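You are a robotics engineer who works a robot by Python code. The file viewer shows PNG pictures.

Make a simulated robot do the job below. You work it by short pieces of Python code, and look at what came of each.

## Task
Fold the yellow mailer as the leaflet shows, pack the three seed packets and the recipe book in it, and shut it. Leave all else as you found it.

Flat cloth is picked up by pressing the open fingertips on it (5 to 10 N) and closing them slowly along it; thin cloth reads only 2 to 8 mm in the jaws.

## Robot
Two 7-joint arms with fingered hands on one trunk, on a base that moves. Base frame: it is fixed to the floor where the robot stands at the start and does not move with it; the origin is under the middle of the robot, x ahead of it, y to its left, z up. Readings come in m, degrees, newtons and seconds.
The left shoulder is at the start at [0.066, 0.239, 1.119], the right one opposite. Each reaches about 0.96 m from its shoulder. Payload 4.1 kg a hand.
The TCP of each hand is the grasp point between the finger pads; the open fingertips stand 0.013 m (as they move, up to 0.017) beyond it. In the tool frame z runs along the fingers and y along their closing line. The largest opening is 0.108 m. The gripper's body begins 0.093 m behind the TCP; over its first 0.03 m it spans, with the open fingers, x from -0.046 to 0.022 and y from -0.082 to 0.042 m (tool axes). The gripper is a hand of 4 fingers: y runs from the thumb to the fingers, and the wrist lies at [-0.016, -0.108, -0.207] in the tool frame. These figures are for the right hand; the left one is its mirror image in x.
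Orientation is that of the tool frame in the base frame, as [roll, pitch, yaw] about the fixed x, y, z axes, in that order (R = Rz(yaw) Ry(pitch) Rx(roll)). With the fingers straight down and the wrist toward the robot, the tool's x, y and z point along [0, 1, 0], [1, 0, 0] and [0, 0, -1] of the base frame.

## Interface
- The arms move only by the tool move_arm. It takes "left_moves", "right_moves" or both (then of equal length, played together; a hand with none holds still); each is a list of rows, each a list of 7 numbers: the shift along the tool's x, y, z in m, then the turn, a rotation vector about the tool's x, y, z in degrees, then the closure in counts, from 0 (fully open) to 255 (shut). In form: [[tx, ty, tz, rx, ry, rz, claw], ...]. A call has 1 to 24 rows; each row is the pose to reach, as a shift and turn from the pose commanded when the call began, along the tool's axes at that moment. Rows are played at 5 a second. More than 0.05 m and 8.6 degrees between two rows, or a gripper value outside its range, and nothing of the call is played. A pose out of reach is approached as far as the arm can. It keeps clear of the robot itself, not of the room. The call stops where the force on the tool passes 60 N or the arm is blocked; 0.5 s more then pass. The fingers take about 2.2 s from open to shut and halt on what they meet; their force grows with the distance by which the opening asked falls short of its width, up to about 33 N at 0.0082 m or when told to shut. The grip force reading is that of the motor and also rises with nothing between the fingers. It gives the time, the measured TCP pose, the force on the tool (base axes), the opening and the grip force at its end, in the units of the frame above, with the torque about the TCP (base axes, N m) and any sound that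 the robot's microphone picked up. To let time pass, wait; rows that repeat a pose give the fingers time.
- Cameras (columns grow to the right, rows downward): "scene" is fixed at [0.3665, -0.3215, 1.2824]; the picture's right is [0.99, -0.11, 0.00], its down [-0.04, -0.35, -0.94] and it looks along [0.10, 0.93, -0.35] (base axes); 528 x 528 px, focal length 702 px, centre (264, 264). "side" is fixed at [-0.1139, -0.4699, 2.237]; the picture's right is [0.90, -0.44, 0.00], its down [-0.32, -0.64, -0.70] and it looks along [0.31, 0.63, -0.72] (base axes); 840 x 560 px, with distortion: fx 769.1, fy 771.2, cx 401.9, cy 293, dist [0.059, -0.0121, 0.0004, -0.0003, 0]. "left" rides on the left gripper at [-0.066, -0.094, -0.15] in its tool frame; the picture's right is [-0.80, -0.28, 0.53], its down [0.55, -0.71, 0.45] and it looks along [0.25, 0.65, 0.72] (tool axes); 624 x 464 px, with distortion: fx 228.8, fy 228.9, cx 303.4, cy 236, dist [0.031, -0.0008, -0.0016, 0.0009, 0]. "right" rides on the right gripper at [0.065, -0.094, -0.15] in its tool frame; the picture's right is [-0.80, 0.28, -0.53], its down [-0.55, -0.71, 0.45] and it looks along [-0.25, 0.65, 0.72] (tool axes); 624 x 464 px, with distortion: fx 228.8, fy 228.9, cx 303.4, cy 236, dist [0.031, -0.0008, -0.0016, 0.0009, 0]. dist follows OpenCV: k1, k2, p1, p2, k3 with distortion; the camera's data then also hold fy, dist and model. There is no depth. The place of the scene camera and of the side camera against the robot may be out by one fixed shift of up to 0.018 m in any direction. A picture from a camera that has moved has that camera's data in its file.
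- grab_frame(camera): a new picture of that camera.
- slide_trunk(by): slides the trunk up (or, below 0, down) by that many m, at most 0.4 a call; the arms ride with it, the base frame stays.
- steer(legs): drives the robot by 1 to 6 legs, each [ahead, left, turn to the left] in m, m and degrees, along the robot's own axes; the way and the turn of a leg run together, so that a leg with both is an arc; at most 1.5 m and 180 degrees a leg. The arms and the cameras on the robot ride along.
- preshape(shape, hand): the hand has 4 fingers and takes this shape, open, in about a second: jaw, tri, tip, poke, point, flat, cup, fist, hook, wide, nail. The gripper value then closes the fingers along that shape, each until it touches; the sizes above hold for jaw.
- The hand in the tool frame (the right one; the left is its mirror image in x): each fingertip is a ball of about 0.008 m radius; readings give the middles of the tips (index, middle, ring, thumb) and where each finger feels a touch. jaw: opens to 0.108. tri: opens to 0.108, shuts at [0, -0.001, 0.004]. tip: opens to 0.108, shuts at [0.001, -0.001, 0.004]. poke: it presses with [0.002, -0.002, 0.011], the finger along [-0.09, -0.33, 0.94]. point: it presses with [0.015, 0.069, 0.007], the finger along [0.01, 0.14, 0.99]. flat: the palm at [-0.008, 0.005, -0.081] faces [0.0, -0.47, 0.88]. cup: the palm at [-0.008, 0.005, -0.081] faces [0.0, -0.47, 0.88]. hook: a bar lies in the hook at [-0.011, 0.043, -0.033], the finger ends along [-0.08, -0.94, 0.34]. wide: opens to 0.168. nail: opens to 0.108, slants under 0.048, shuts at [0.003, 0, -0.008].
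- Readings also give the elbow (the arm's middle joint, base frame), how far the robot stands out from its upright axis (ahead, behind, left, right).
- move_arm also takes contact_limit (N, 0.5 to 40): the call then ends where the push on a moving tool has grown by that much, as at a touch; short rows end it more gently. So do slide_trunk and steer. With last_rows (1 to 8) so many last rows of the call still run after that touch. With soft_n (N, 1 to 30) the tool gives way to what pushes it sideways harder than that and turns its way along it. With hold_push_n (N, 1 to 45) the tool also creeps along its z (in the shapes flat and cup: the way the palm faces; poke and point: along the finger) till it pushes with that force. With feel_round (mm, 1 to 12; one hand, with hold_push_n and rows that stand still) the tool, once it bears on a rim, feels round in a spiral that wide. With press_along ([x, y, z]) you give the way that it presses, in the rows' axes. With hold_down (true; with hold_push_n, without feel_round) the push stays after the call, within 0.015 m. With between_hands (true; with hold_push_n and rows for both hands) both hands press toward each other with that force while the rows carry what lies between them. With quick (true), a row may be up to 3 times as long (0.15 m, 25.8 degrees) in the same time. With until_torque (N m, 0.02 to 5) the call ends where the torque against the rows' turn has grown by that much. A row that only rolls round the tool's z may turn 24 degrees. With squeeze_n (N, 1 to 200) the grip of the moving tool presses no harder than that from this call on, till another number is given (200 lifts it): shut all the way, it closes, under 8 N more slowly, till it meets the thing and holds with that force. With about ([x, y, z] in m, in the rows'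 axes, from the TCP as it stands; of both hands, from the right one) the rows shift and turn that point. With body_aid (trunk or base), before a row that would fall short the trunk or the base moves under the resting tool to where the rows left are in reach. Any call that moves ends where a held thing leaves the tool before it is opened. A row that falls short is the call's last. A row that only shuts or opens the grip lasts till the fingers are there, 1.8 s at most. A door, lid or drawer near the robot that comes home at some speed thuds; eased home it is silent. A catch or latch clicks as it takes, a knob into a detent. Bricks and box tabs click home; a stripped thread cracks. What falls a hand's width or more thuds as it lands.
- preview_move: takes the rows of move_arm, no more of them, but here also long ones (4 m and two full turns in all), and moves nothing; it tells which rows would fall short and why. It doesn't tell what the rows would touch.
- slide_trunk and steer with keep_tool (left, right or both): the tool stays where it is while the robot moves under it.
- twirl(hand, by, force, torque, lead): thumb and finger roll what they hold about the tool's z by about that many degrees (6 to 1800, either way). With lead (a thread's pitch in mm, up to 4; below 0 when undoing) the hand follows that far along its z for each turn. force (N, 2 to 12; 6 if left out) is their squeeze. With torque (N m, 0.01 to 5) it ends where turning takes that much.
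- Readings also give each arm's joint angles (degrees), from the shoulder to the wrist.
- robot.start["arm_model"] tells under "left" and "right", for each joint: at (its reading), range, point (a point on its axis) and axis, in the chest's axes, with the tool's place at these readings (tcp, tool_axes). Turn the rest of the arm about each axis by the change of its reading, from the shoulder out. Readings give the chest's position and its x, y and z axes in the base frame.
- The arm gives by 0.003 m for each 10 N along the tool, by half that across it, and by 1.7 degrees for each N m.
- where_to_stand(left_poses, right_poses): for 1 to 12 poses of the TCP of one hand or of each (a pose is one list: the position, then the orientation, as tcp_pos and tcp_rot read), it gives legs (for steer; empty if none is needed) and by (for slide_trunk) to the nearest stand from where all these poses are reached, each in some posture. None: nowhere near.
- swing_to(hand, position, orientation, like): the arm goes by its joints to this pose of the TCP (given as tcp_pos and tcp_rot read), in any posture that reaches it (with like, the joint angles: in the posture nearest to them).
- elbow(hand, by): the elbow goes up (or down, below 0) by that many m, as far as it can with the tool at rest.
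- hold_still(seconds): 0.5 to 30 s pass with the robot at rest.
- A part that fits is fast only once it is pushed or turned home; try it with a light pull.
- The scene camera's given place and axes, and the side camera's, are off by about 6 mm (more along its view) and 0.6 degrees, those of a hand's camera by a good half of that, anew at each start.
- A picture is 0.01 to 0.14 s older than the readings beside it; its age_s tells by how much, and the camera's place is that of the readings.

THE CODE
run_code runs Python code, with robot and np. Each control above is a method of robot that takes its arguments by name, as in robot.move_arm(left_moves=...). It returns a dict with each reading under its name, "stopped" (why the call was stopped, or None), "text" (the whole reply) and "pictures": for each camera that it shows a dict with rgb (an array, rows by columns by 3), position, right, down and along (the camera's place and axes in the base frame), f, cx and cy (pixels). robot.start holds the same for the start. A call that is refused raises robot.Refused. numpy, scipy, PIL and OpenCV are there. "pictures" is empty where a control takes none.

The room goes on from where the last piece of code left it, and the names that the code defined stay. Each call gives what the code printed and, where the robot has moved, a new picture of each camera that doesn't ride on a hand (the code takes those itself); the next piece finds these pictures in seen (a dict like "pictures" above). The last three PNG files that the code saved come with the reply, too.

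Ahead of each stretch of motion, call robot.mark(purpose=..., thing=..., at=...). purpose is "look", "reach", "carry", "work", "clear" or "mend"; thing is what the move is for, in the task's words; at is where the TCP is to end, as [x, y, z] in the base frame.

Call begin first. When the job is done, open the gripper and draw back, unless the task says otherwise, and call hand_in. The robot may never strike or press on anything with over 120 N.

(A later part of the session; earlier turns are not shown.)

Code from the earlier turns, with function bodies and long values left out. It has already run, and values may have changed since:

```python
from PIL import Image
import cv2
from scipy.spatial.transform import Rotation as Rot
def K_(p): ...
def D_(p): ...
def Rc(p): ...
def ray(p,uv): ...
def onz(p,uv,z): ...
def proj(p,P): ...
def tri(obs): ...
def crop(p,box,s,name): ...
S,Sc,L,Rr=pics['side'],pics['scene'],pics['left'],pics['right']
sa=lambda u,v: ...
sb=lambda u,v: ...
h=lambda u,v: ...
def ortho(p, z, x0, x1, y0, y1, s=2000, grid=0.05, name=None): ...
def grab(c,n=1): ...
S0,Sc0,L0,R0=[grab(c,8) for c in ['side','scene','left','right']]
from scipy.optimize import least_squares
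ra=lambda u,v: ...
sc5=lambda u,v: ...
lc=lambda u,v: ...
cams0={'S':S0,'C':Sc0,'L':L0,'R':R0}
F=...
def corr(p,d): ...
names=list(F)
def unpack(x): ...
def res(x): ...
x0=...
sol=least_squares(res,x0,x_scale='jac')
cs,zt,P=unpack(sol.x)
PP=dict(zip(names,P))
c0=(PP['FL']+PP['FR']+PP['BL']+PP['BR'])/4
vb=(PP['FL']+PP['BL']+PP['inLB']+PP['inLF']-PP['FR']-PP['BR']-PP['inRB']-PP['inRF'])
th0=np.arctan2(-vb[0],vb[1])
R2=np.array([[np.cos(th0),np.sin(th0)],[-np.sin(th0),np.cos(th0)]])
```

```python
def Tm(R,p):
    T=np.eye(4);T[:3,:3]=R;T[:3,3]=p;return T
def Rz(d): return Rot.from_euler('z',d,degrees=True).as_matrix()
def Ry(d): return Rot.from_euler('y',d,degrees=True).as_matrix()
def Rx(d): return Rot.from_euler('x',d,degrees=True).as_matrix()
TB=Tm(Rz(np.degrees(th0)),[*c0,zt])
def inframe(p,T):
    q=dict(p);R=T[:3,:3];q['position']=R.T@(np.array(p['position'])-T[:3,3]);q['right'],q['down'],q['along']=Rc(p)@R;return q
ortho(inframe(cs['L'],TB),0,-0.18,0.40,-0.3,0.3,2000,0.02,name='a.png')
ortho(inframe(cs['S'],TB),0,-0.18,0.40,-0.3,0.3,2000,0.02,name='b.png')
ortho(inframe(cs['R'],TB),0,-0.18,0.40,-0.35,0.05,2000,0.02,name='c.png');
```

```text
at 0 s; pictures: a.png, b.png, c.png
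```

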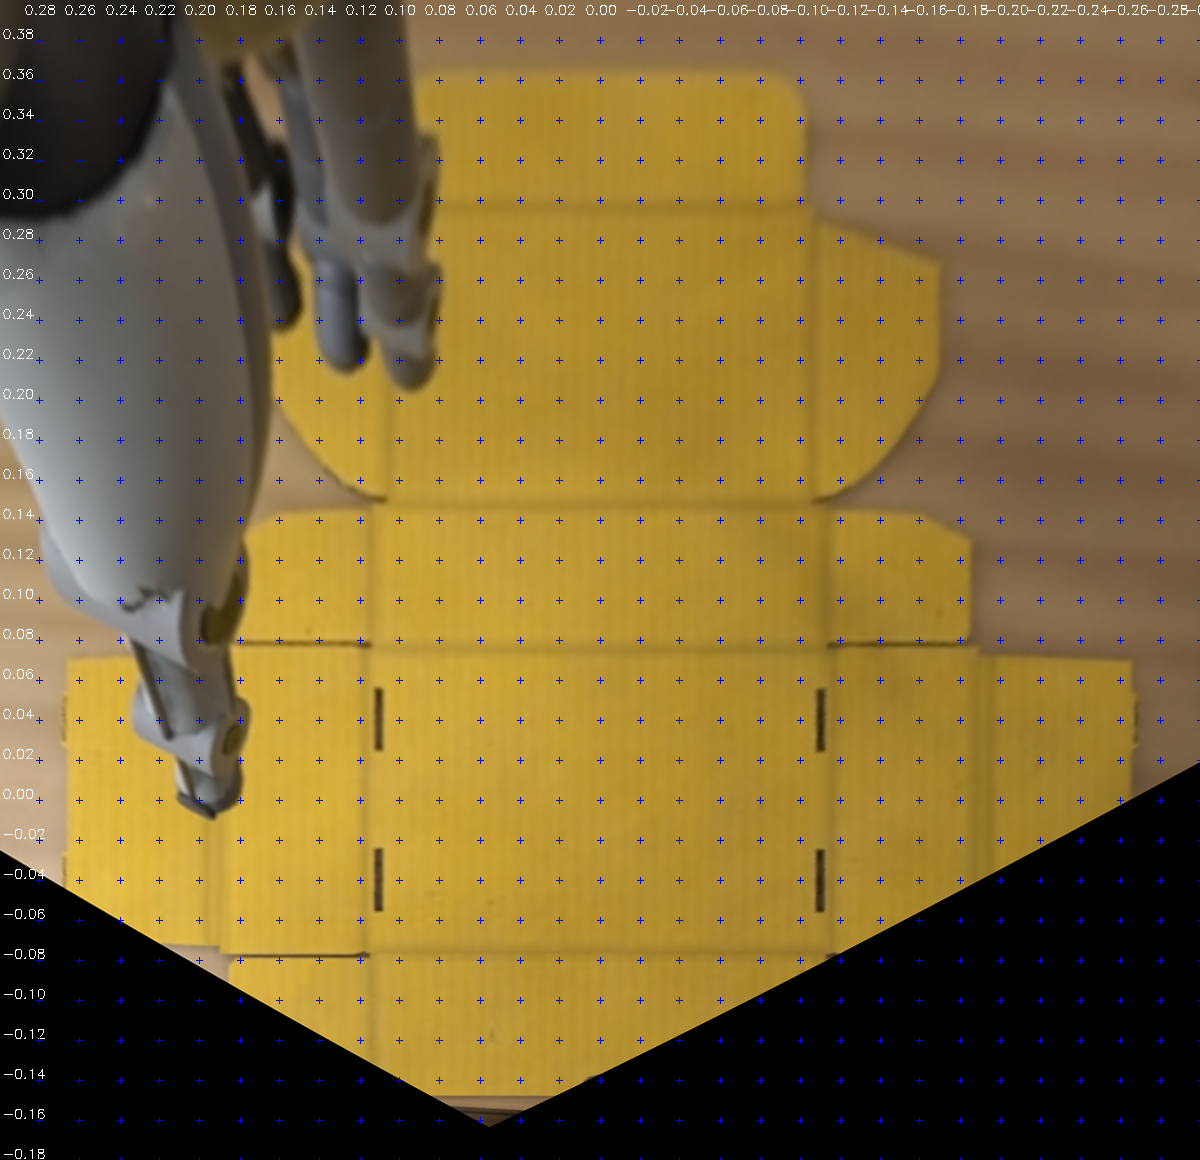

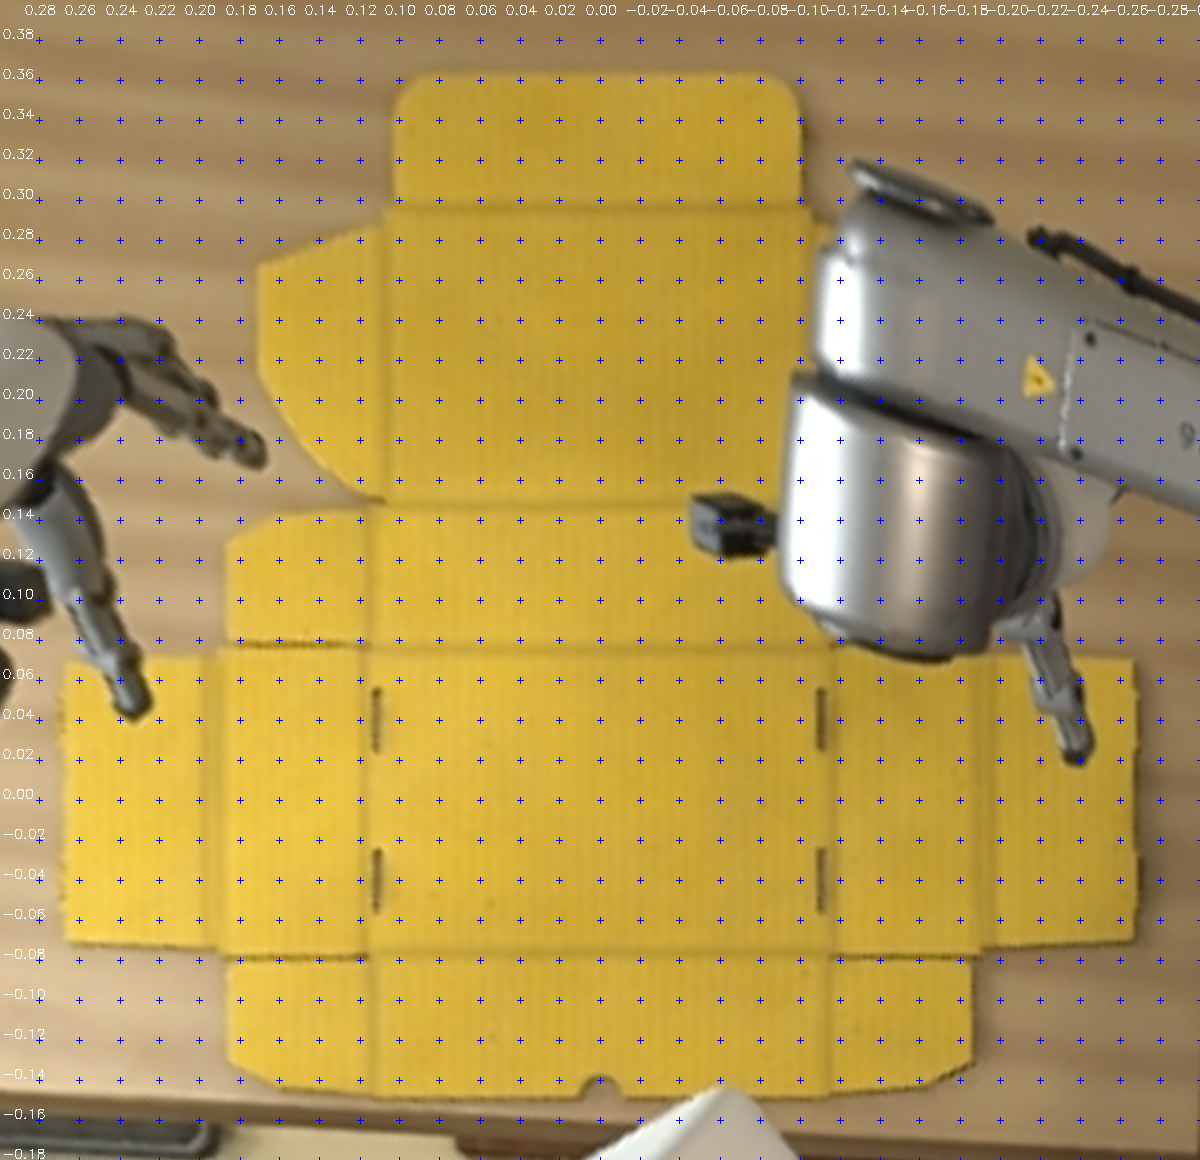

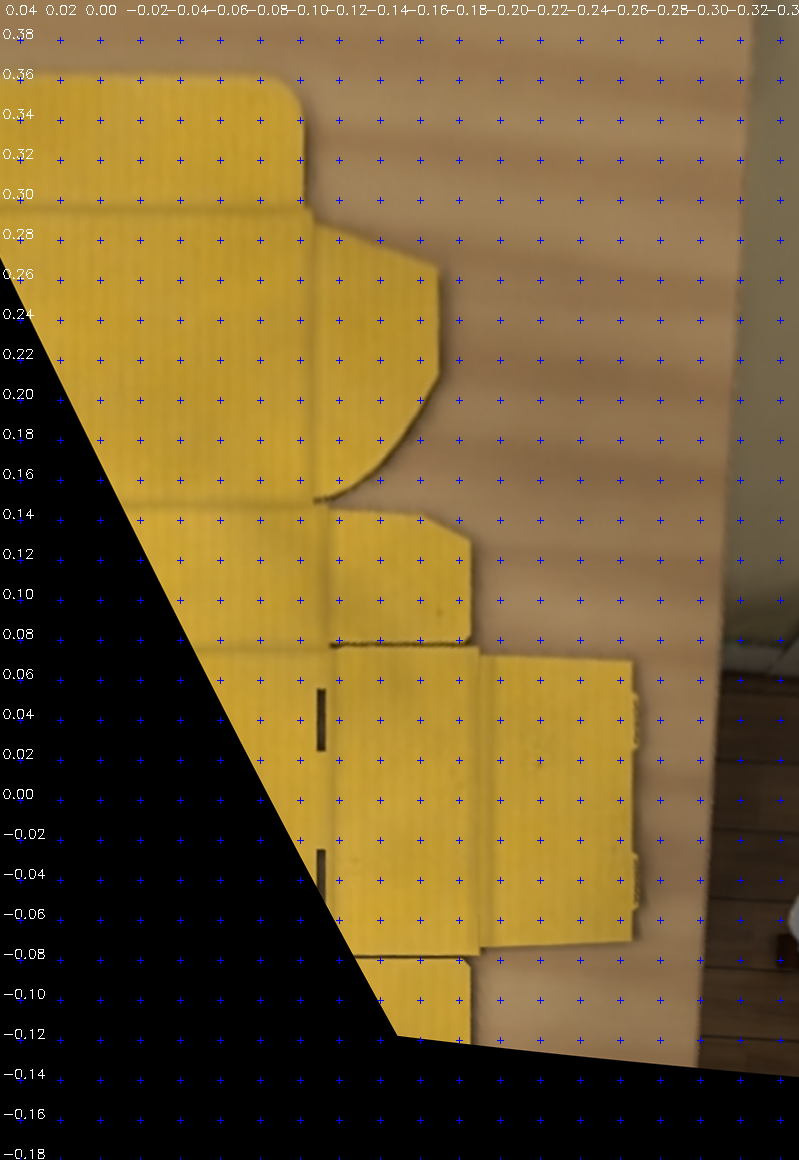

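```python
S1=grab('side',24)
src=np.float32([[295+288/6,50+78/6],[295+887/6,50+465/6],[295+625/6,50+1076/6],[295+80/6,50+655/6]])-.5
Hh=cv2.getPerspectiveTransform(np.float32([[0,0],[1400,0],[1400,1100],[0,1100]]),src)
im=cv2.warpPerspective(S1['rgb'],Hh,(1400,1100),flags=cv2.INTER_LANCZOS4|cv2.WARP_INVERSE_MAP).astype(float)
im=im+1.2*(im-cv2.GaussianBlur(im,(0,0),8));Image.fromarray(np.clip(im*1.25,0,255).astype('u1')).save('a.png')
def tcpT(r,hd): return Tm(Rot.from_euler('xyz',r[hd+'_tcp_rot'],degrees=True).as_matrix(),r[hd+'_tcp_pos'])
last=robot.start
Tsv=Tm(np.array([[0,0,-1],[0,-1,0],[-1,0,0.]]),[0,0,0])  # view frame: x=-z_tool(up), y=-y_tool(left)
ortho(inframe(cs['C'],tcpT(last,'right')@Tm(Tsv[:3,:3],[-0.008,0,0])),0,-0.03,0.30,-0.10,0.22,3200,0.02,name='b.png')
ortho(inframe(cs['C'],tcpT(last,'left')@Tm(Tsv[:3,:3],[0,0,0])),0,-0.03,0.30,-0.10,0.22,3200,0.02,name='c.png');
```

```text
at 0 s; pictures: a.png, b.png, c.png
```

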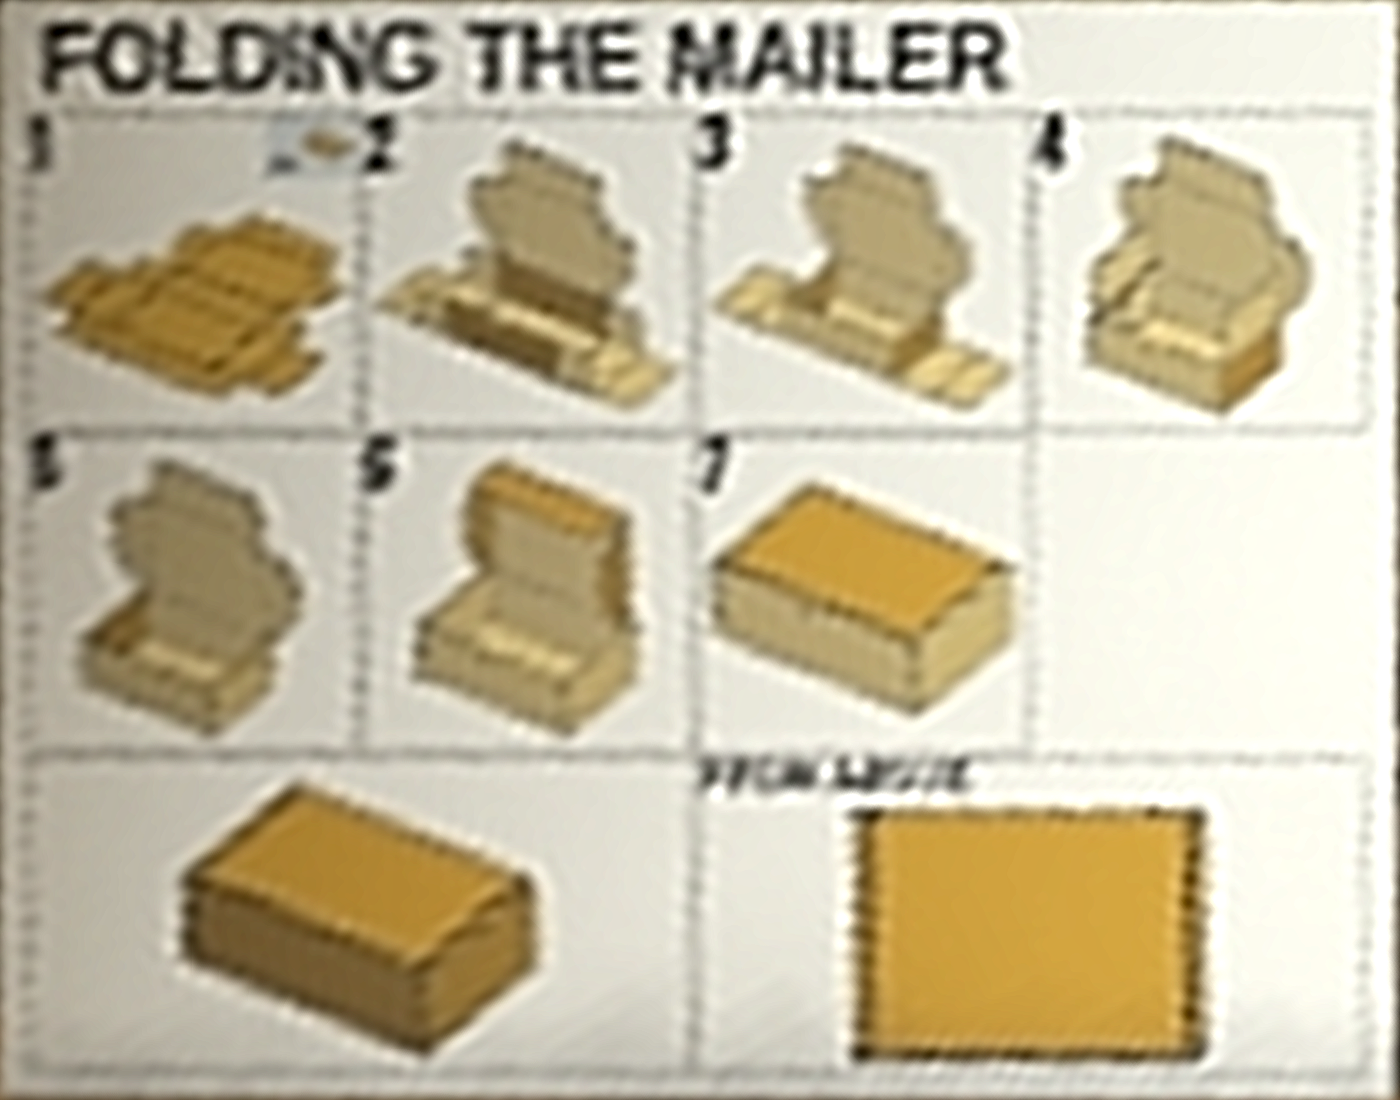

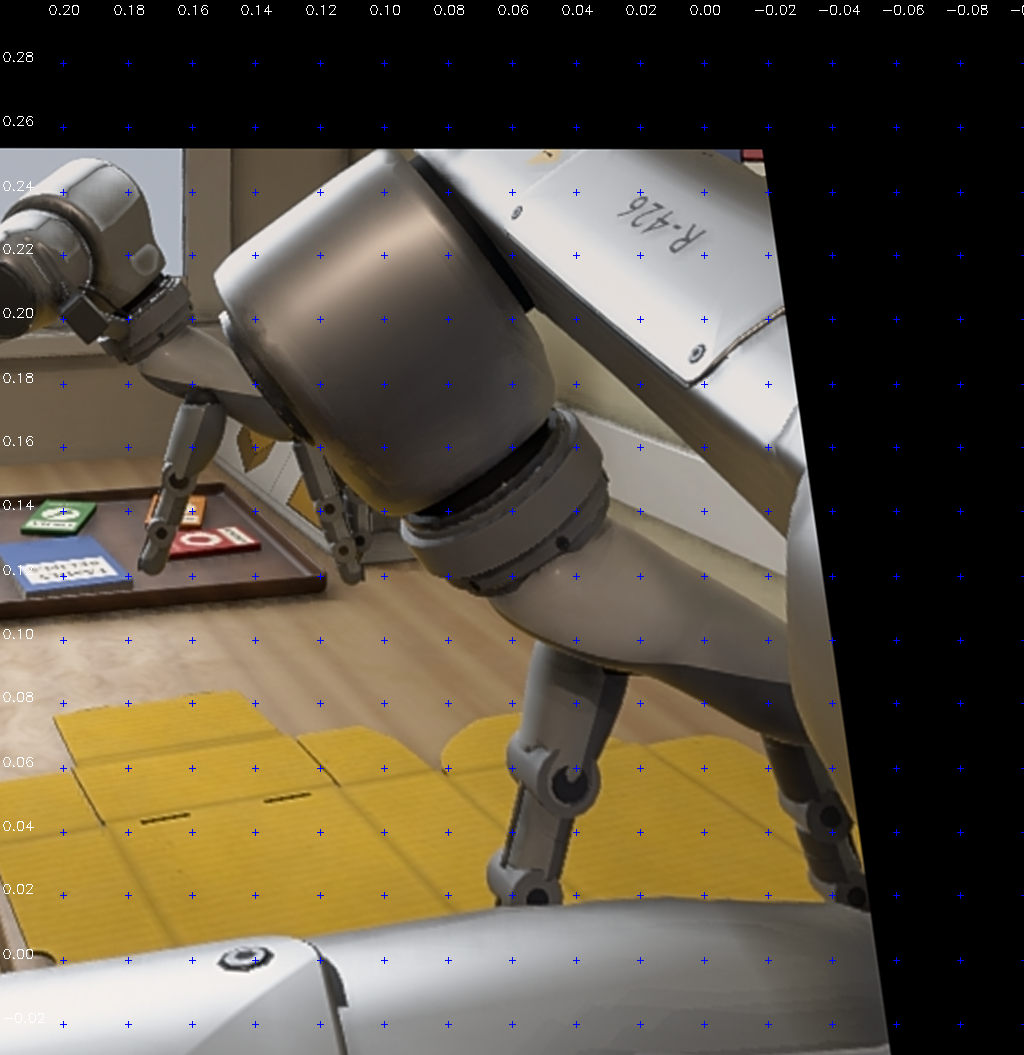

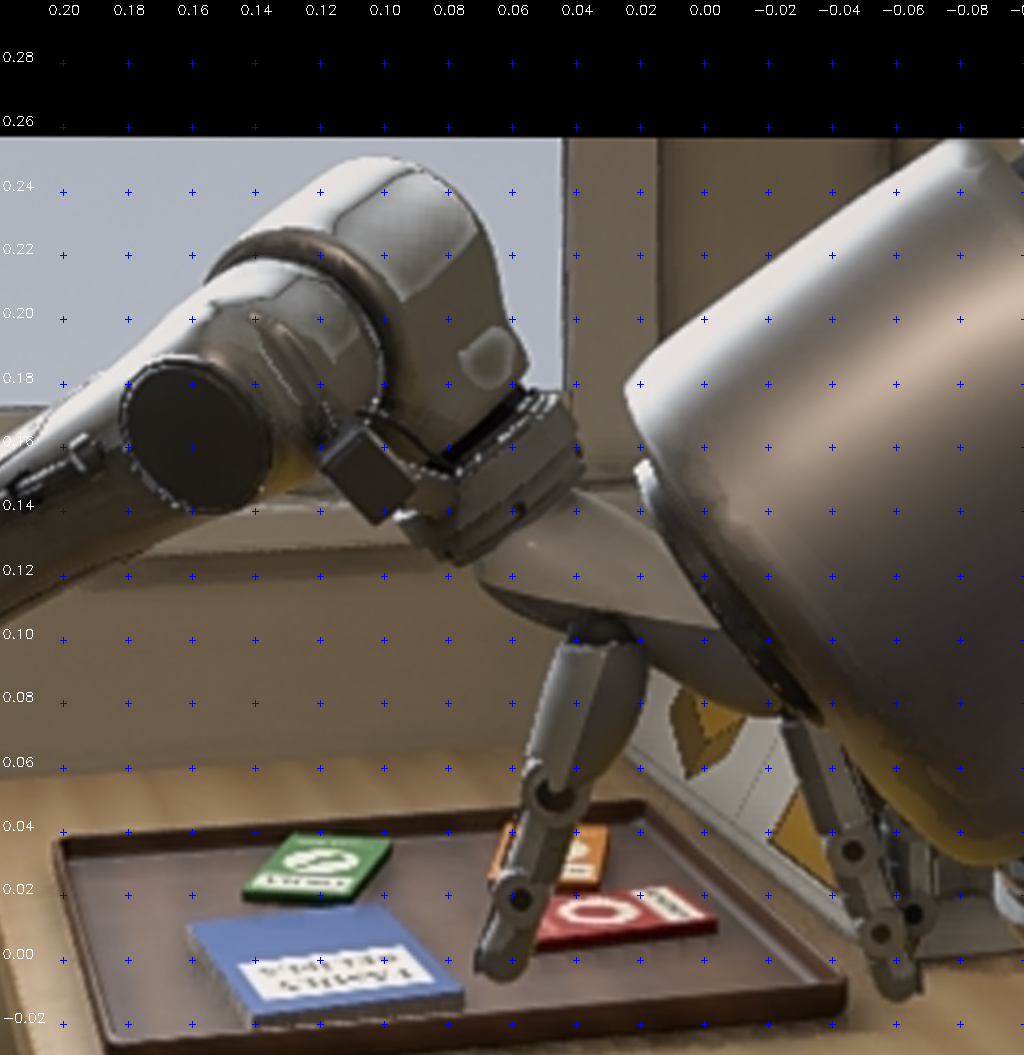

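```python
ortho(inframe(cs['S'],TB),0.008,-0.25,0.40,0.30,0.90,1800,0.05,name='a.png')
ortho(inframe(cs['C'],TB),0.008,-0.25,0.40,0.30,0.90,1800,0.05,name='b.png')
crop(S1,(100,300,600,560),2.5,'c.png')
```

```text
at 0 s; pictures: a.png, b.png, c.png
```

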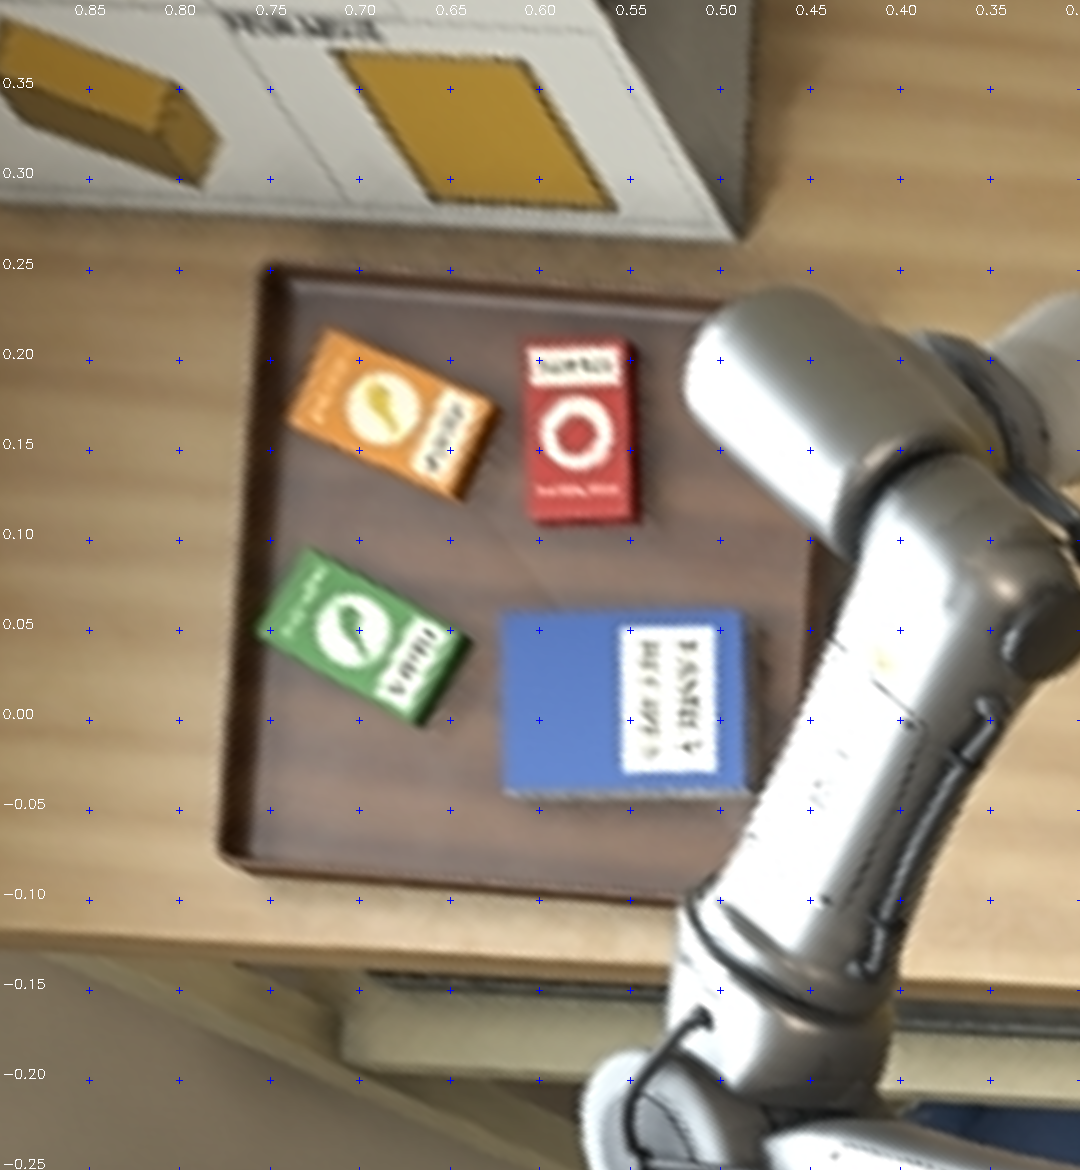

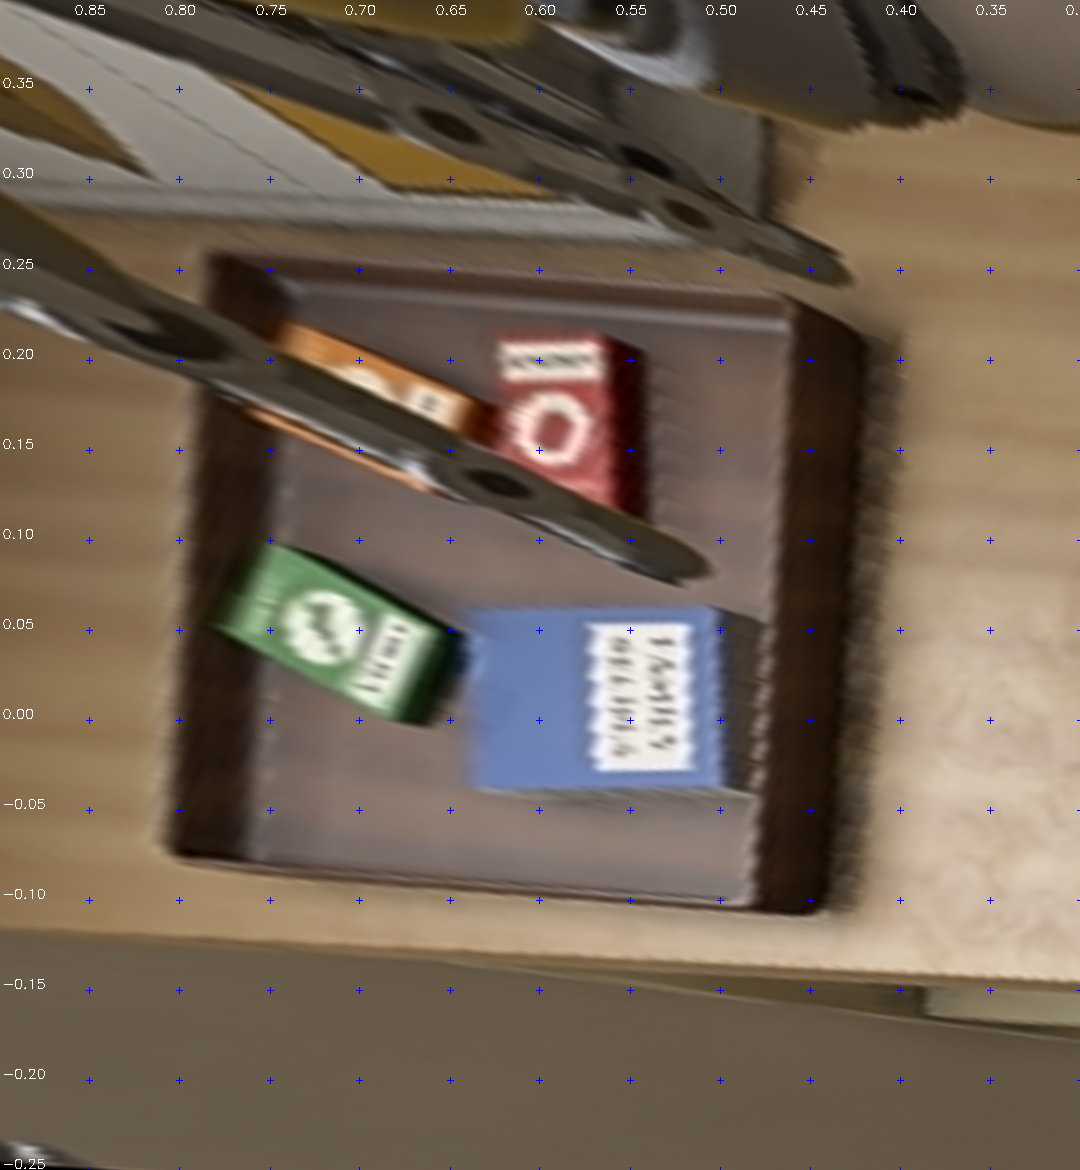

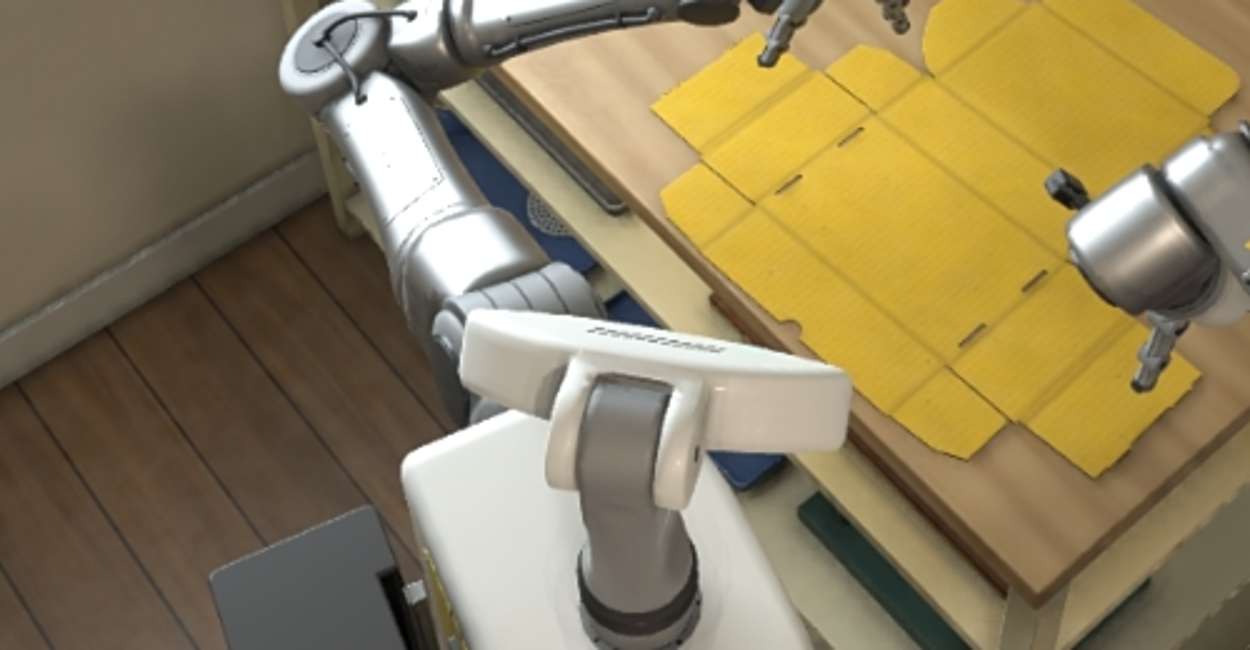

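```python
AM=robot.start['arm_model']
def chestT(r): 
    M=np.array(r['chest axes']).T;u,s,vt=np.linalg.svd(M);return Tm(u@vt,r['chest position'])
def fk(hd,q,Tc,full=False):
    m=AM[hd];T=np.eye(4);pts=[];axs=[]
    for i in range(7):
        p=np.array(m['point'][i]);a=np.array(m['axis'][i]);a=a/np.linalg.norm(a)
        pts.append((Tc@T@np.r_[p,1])[:3]);axs.append((Tc@T)[:3,:3]@a)
        R=Rot.from_rotvec(a*np.radians(q[i]-m['at'][i])).as_matrix();T=T@Tm(R,p-R@p)
    M=np.array(m['tool_axes']).T;u,s,vt=np.linalg.svd(M)
    Tt=Tc@T@Tm(u@vt,m['tcp'])
    return (Tt,np.array(pts),np.array(axs)) if full else Tt
def ik(hd,T,Tc,q0,it=60,qref=None):
    rg=np.array(AM[hd]['range']);q=np.array(q0,float)
    for k in range(it):
        Tt,P,A=fk(hd,q,Tc,True)
        e=np.r_[T[:3,3]-Tt[:3,3],0.3*Rot.from_matrix(T[:3,:3]@Tt[:3,:3].T).as_rotvec()]
        J=np.vstack([np.cross(A,Tt[:3,3]-P).T,0.3*A.T])
        Ji=J.T@np.linalg.inv(J@J.T+1e-4*np.eye(6));dq=Ji@e
        if qref is not None and k<it-10: dq+=(np.eye(7)-Ji@J)@np.radians(np.array(qref)-q)*0.2
        n=np.abs(dq).max();dq*=min(1,0.3/max(n,1e-9))
        q=np.clip(q+np.degrees(dq),rg[:,0]+2,rg[:,1]-2)
        if np.linalg.norm(e)<2e-4 and qref is None: break
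    return q,np.linalg.norm(e)
for hd in('left','right'): print(fk(hd,last[hd+'_joint angles'],chestT(last))[:3,3],last[hd+'_tcp_pos'])
TBi=np.linalg.inv(TB)
toB=lambda P:(np.atleast_2d(P)-TB[:3,3])@TB[:3,:3]
toW=lambda P:np.atleast_2d(P)@TB[:3,:3].T+TB[:3,3]
for nm,uv in dict(topcorner=(880,725),topedge=(925,928),topedge2=(1030,835),post=(848,727),rail=(525,765),rail2=(850,765),wallfloor=(548,553),bowl=(720,900)).items():
    print(nm,[toB(onz(cs['R'],h(*uv),z))[0,:2].round(2).tolist() for z in (0,0.2,0.45,0.6,0.75,0.85)])
print('robot',toB([0,0,0]),'scene',toB(cs['C']['position']))
ortho(inframe(cs['R'],TB),-0.846,-0.7,0.9,-1.4,0.0,700,0.1,name='a.png');
ortho(inframe(cs['S'],TB),-0.004,-0.7,0.7,-0.5,1.1,700,0.1,name='b.png');
```

```text
[0.44828551 0.49889292 0.99470001] [0.4506, 0.5011, 0.9924]
[0.55118708 0.09661671 1.00477544] [0.5529, 0.1, 1.0018]
topcorner [[0.12, -2.14], [0.08, -1.8], [0.04, -1.38], [0.02, -1.13], [-0.01, -0.88], [-0.02, -0.71]]
topedge [[-0.42, -2.08], [-0.36, -1.75], [-0.28, -1.35], [-0.24, -1.1], [-0.19, -0.86], [-0.16, -0.7]]
topedge2 [[-0.21, -2.97], [-0.19, -2.49], [-0.16, -1.89], [-0.14, -1.53], [-0.12, -1.17], [-0.11, -0.93]]
post [[0.1, -1.94], [0.07, -1.64], [0.03, -1.26], [0.01, -1.04], [-0.01, -0.81], [-0.03, -0.66]]
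rail [[-0.06, -0.7], [-0.06, -0.62], [-0.06, -0.51], [-0.07, -0.45], [-0.07, -0.38], [-0.07, -0.34]]
rail2 [[-0.02, -1.9], [-0.03, -1.61], [-0.04, -1.24], [-0.05, -1.02], [-0.05, -0.8], [-0.06, -0.65]]
wallfloor [[0.45, -0.71], [0.36, -0.62], [0.25, -0.51], [0.18, -0.45], [0.11, -0.38], [0.07, -0.34]]
bowl [[-0.32, -1.26], [-0.27, -1.08], [-0.22, -0.85], [-0.19, -0.71], [-0.16, -0.58], [-0.14, -0.48]]
robot [[-0.56018499 -0.22808727 -0.84623162]] scene [[-0.30051169 -0.64967349  0.41591188]]
at 0 s; pictures: a.png, b.png
```

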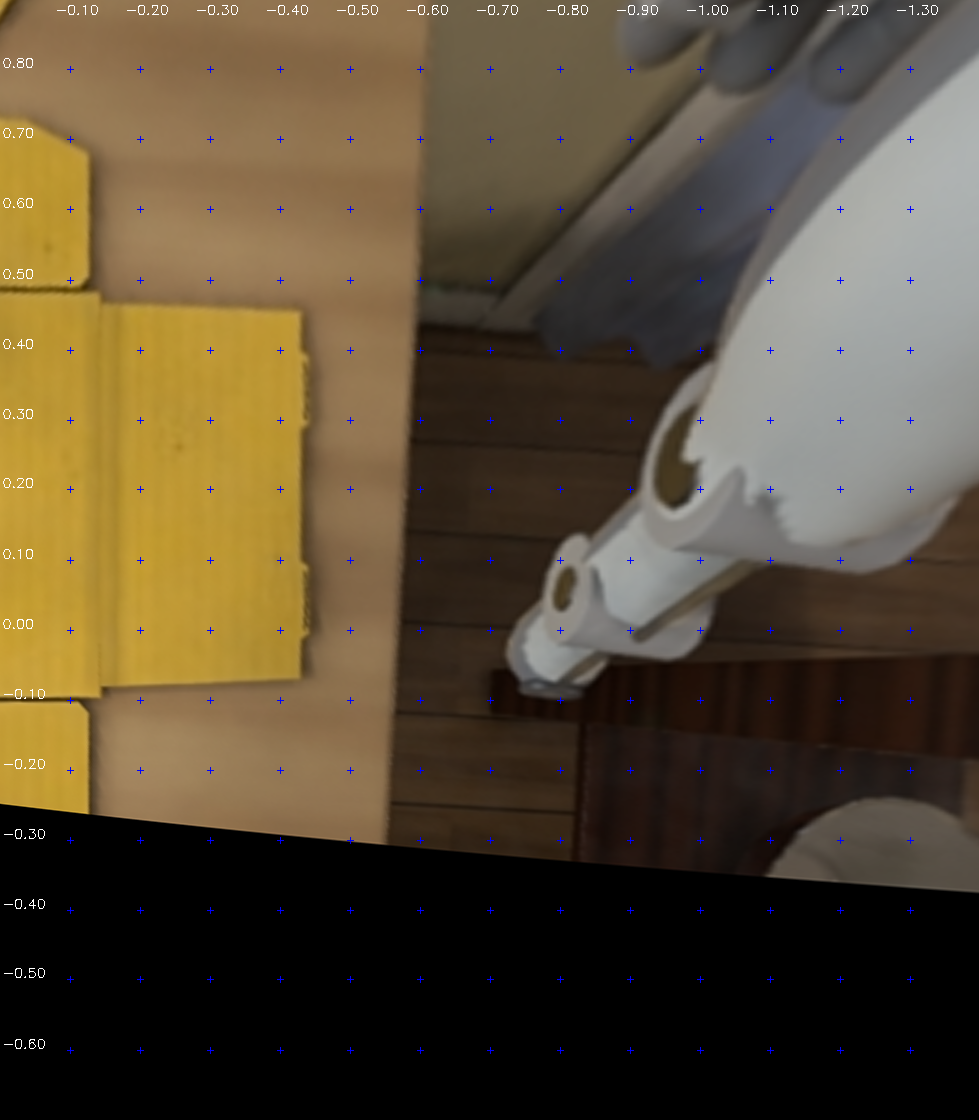

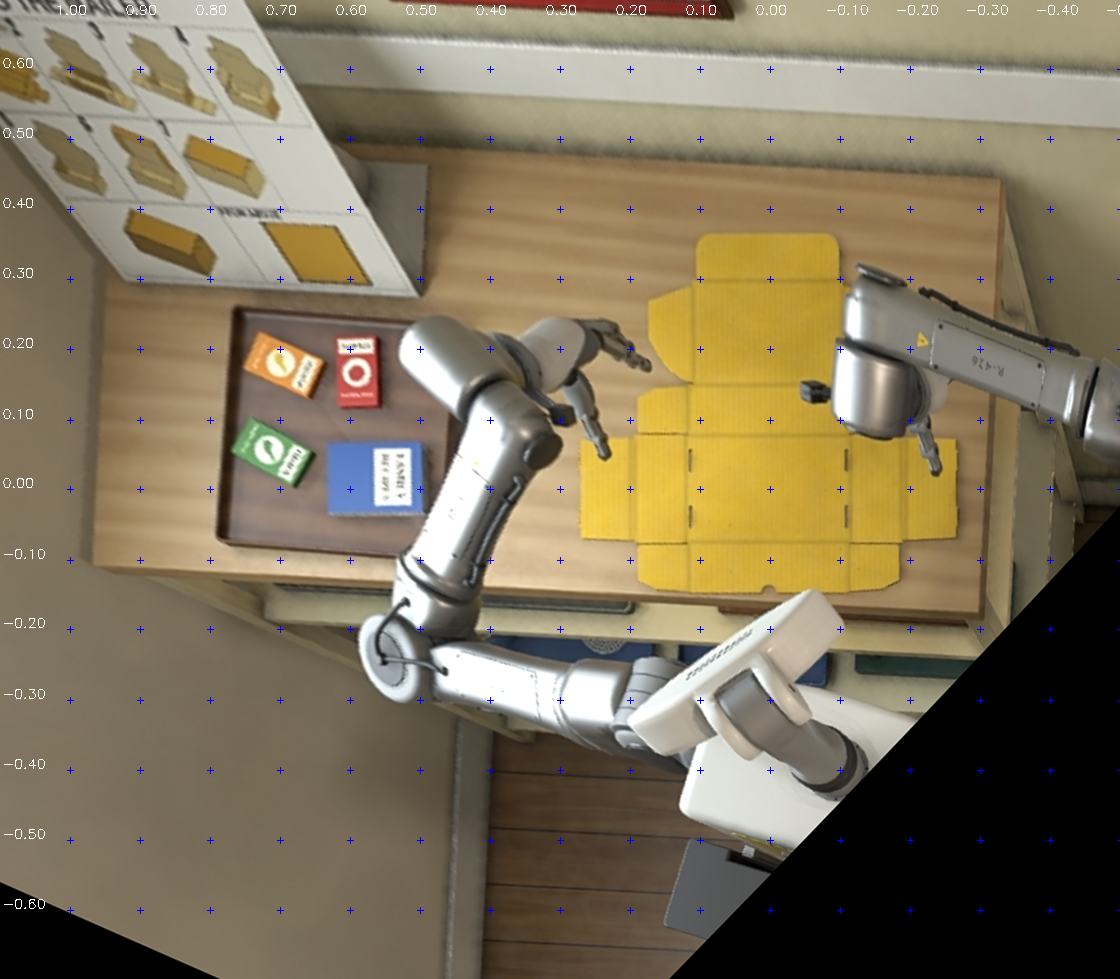

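```python
R0t=np.array([[0,1,0],[1,0,0],[0,0,-1.]])
def ori(yaw,pitch=0,roll=0): return Rz(yaw)@Ry(-pitch)@Rx(roll)@R0t
def poseB(p,R,off=(0,0,0),T=None):
    T=TB if T is None else T
    return T@Tm(R,np.array(p,float)-R@np.array(off,float))
ft=(0.009,0.114,-0.025)
Rp={'lid0':poseB((0.19,-0.32,-0.025),ori(90,5),ft),'lid1':poseB((0.12,-0.27,0.09),ori(105,0),ft),'lid2':poseB((-0.02,-0.26,0.11),ori(110,0),ft),
'fr0':poseB((-0.175,-0.2,-0.02),ori(30,5),ft),'fr1':poseB((-0.11,-0.2,0.055),ori(30,-10),ft),
'ear0':poseB((-0.047,-0.34,0.035),ori(0,0,45)),'ear1':poseB((-0.047,-0.27,0.035),ori(0,0,45)),
'roll':poseB((-0.055,-0.285,0.025),ori(90,0,0)),'hold':poseB((-0.11,-0.06,0.01),ori(60,0,0))}
Lp={'hold0':poseB((-0.03,0.02,0.01),ori(-45,10)),'hold1':poseB((-0.07,-0.15,0.01),ori(-45,10)),'ear0':poseB((-0.047,0.0,0.035),ori(0,0,-45)),
'flap0':poseB((-0.17,0.18,-0.02),ori(-45,5),(-.009,.114,-.025)),'roll':poseB((-0.1,0.06,0.025),ori(-90,0,0))}
def stand(a,b,lift,yaw=0): 
    T=TB@Tm(Rz(yaw),[a,b,0]);T[2,3]=1.118+lift;return T
for lift in (0.1,0.25):
  Tc=stand(-0.62,-0.10,lift);print('lift',lift)
  for hd,PS,refs in(('right',Rp,[[30,40,-20,100,-110,70,-90],[30,40,-20,100,70,-70,60]]),('left',Lp,[[30,40,0,100,70,-70,30]])):
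    for ref in refs:
      for n,T in PS.items():
        q,e=ik(hd,T,Tc,ref,qref=ref);_,P,_=fk(hd,q,Tc,True)
        print(hd,n,q.round(),round(e,3),'elb',toB(P[3])[0].round(2),'wr',toB(P[5])[0].round(2))
```

```text
lift 0.1
right lid0 [  92.   21.  -16.    4.  -98.   90. -170.] 0.727 elb [-0.15 -0.34  0.44] wr [ 0.17 -0.32  0.5 ]
right lid1 [  95.   21.  -16.    4. -102.   95. -170.] 0.685 elb [-0.15 -0.33  0.46] wr [ 0.17 -0.3   0.54]
right lid2 [  71.   28.  -28.    7. -100.  100. -170.] 0.689 elb [-0.16 -0.42  0.31] wr [ 0.16 -0.45  0.28]
right fr0 [  14.   61.  -48.  140. -161.   61. -135.] 0.0 elb [-0.46 -0.66  0.18] wr [-0.37 -0.34  0.14]
right fr1 [  38.   59.  -43.  132. -126.   81. -140.] 0.0 elb [-0.34 -0.64  0.24] wr [-0.26 -0.32  0.27]
right ear0 [  10.   47.  -10.   97. -101.   49. -159.] 0.0 elb [-0.46 -0.61  0.12] wr [-0.16 -0.5   0.17]
right ear1 [  16.   49.  -22.  102. -110.   43. -143.] 0.0 elb [-0.43 -0.62  0.14] wr [-0.16 -0.43  0.17]
right roll [  41.   42.  -32.   78.  -92.   80. -170.] 0.395 elb [-0.29 -0.55  0.18] wr [-0.01 -0.39  0.24]
right hold [  51.   34.  -57.  102. -125.   61. -170.] 0.0 elb [-0.23 -0.48  0.19] wr [-0.15 -0.16  0.22]
right lid0 [  70.   25.  -32.    6.   90.  -84. -106.] 0.081 elb [-0.17 -0.4   0.3 ] wr [ 0.13 -0.53  0.17]
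right lid1 [  81.   23.  -38.    5.   89.  -96. -109.] 0.025 elb [-0.15 -0.37  0.36] wr [ 0.17 -0.47  0.28]
right lid2 [  49.   40.  -21.   80.   92. -105.  -71.] 0.0 elb [-0.25 -0.53  0.22] wr [ 0.08 -0.46  0.29]
right fr0 [ -8.  45. -49. 142.  -2. -65.  35.] 0.007 elb [-0.58 -0.59  0.08] wr [-0.37 -0.34  0.14]
right fr1 [ 24.  50. -45. 142.  36. -94.  47.] 0.056 elb [-0.39 -0.61  0.14] wr [-0.23 -0.32  0.25]
right ear0 [  7.  43. -13. 119.  58. -55.  46.] 0.0 elb [-0.48 -0.6   0.09] wr [-0.16 -0.5   0.17]
right ear1 [ 10.  37. -19. 122.  46. -57.  54.] 0.0 elb [-0.46 -0.56  0.07] wr [-0.16 -0.43  0.17]
right roll [ 34.  44. -30. 109.  83. -81. -40.] 0.0 elb [-0.32 -0.57  0.16] wr [-0.04 -0.39  0.23]
right hold [ 41.  29. -59. 119.  38. -72.  24.] 0.0 elb [-0.27 -0.47  0.13] wr [-0.15 -0.16  0.22]
left hold0 [ 22.  34. -32. 118.  39. -66.   7.] 0.0 elb [-0.38  0.32  0.08] wr [-0.12  0.13  0.19]
left hold1 [ 28.  17. -48. 116.  19. -72.  22.] 0.0 elb [-0.34  0.21  0.05] wr [-0.16 -0.04  0.19]
left ear0 [ 10.  18. -16. 122.  36. -70.  48.] 0.0 elb [-0.45  0.24  0.02] wr [-0.16  0.16  0.17]
left flap0 [-23.  50.   0. 132.  63. -58. -24.] 0.0 elb [-0.66  0.43  0.14] wr [-0.32  0.37  0.14]
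left roll [ 28.  41. -27. 118.  78. -85. -35.] 0.0 elb [-0.35  0.36  0.13] wr [-0.08  0.17  0.23]
lift 0.25
right lid0 [  88.   15.  -20.    4.  -96.   87. -170.] 0.796 elb [-0.15 -0.31  0.55] wr [ 0.18 -0.26  0.57]
right lid1 [  90.   15.  -18.    4. -100.   92. -170.] 0.746 elb [-0.15 -0.3   0.57] wr [ 0.17 -0.24  0.61]
right lid2 [  78.   19.  -18.    4. -102.   93. -170.] 0.718 elb [-0.15 -0.35  0.49] wr [ 0.18 -0.34  0.46]
right fr0 [  -4.   46.  -41.  116. -162.   41. -156.] 0.026 elb [-0.56 -0.6   0.24] wr [-0.37 -0.34  0.15]
right fr1 [  29.   55.  -55.  120. -142.   65. -143.] 0.0 elb [-0.37 -0.62  0.33] wr [-0.26 -0.32  0.27]
right ear0 [   7.   37.  -16.   78.  -92.   39. -170.] 0.083 elb [-0.48 -0.56  0.22] wr [-0.15 -0.5   0.17]
right ear1 [  10.   37.  -26.   82. -100.   32. -170.] 0.01 elb [-0.46 -0.56  0.22] wr [-0.16 -0.43  0.17]
right roll [  37.   34.  -36.   57.  -93.   71. -170.] 0.498 elb [-0.29 -0.51  0.28] wr [ 0.01 -0.39  0.23]
right hold [  50.   31.  -74.   87. -128.   39. -170.] 0.001 elb [-0.24 -0.47  0.32] wr [-0.15 -0.16  0.22]
right lid0 [ 49.  28. -33.  35.  90. -75. -96.] 0.143 elb [-0.23 -0.46  0.33] wr [ 0.08 -0.5   0.19]
right lid1 [  68.   21.  -39.   12.   89.  -88. -111.] 0.063 elb [-0.17 -0.38  0.42] wr [ 0.14 -0.46  0.3 ]
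right lid2 [ 44.  34. -29.  66.  86. -94. -86.] 0.0 elb [-0.26 -0.51  0.32] wr [ 0.08 -0.46  0.29]
right fr0 [-15.  35. -47. 117.  -7. -42.  29.] 0.0 elb [-0.63 -0.54  0.2 ] wr [-0.37 -0.34  0.14]
right fr1 [ 12.  45. -54. 131.  18. -75.  39.] 0.0 elb [-0.46 -0.59  0.24] wr [-0.26 -0.32  0.27]
right ear0 [  5.  38. -21. 101.  61. -39.  29.] 0.0 elb [-0.49 -0.57  0.22] wr [-0.16 -0.5   0.17]
right ear1 [  6.  31. -25. 103.  47. -40.  39.] 0.0 elb [-0.48 -0.53  0.19] wr [-0.16 -0.43  0.17]
right roll [ 29.  39. -39.  94.  78. -69. -54.] 0.0 elb [-0.34 -0.55  0.27] wr [-0.04 -0.39  0.23]
right hold [ 32.  24. -66. 102.  29. -55.  16.] 0.0 elb [-0.33 -0.45  0.23] wr [-0.15 -0.16  0.22]
left hold0 [ 15.  27. -36. 100.  35. -48.  -5.] 0.0 elb [-0.42  0.29  0.2 ] wr [-0.12  0.13  0.19]
left hold1 [ 17.  12. -48.  97.  12. -52.  11.] 0.0 elb [-0.41  0.18  0.17] wr [-0.16 -0.04  0.19]
left ear0 [  4.  13. -17. 103.  38. -52.  31.] 0.0 elb [-0.49  0.21  0.15] wr [-0.16  0.16  0.17]
left flap0 [-18.  49. -19. 112.  61. -38. -34.] 0.0 elb [-0.63  0.42  0.27] wr [-0.32  0.37  0.14]
left roll [ 22.  36. -35. 103.  70. -72. -49.] 0.0 elb [-0.38  0.34  0.24] wr [-0.08  0.17  0.23]
at 0 s; pictures: none, as the robot has not moved
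```

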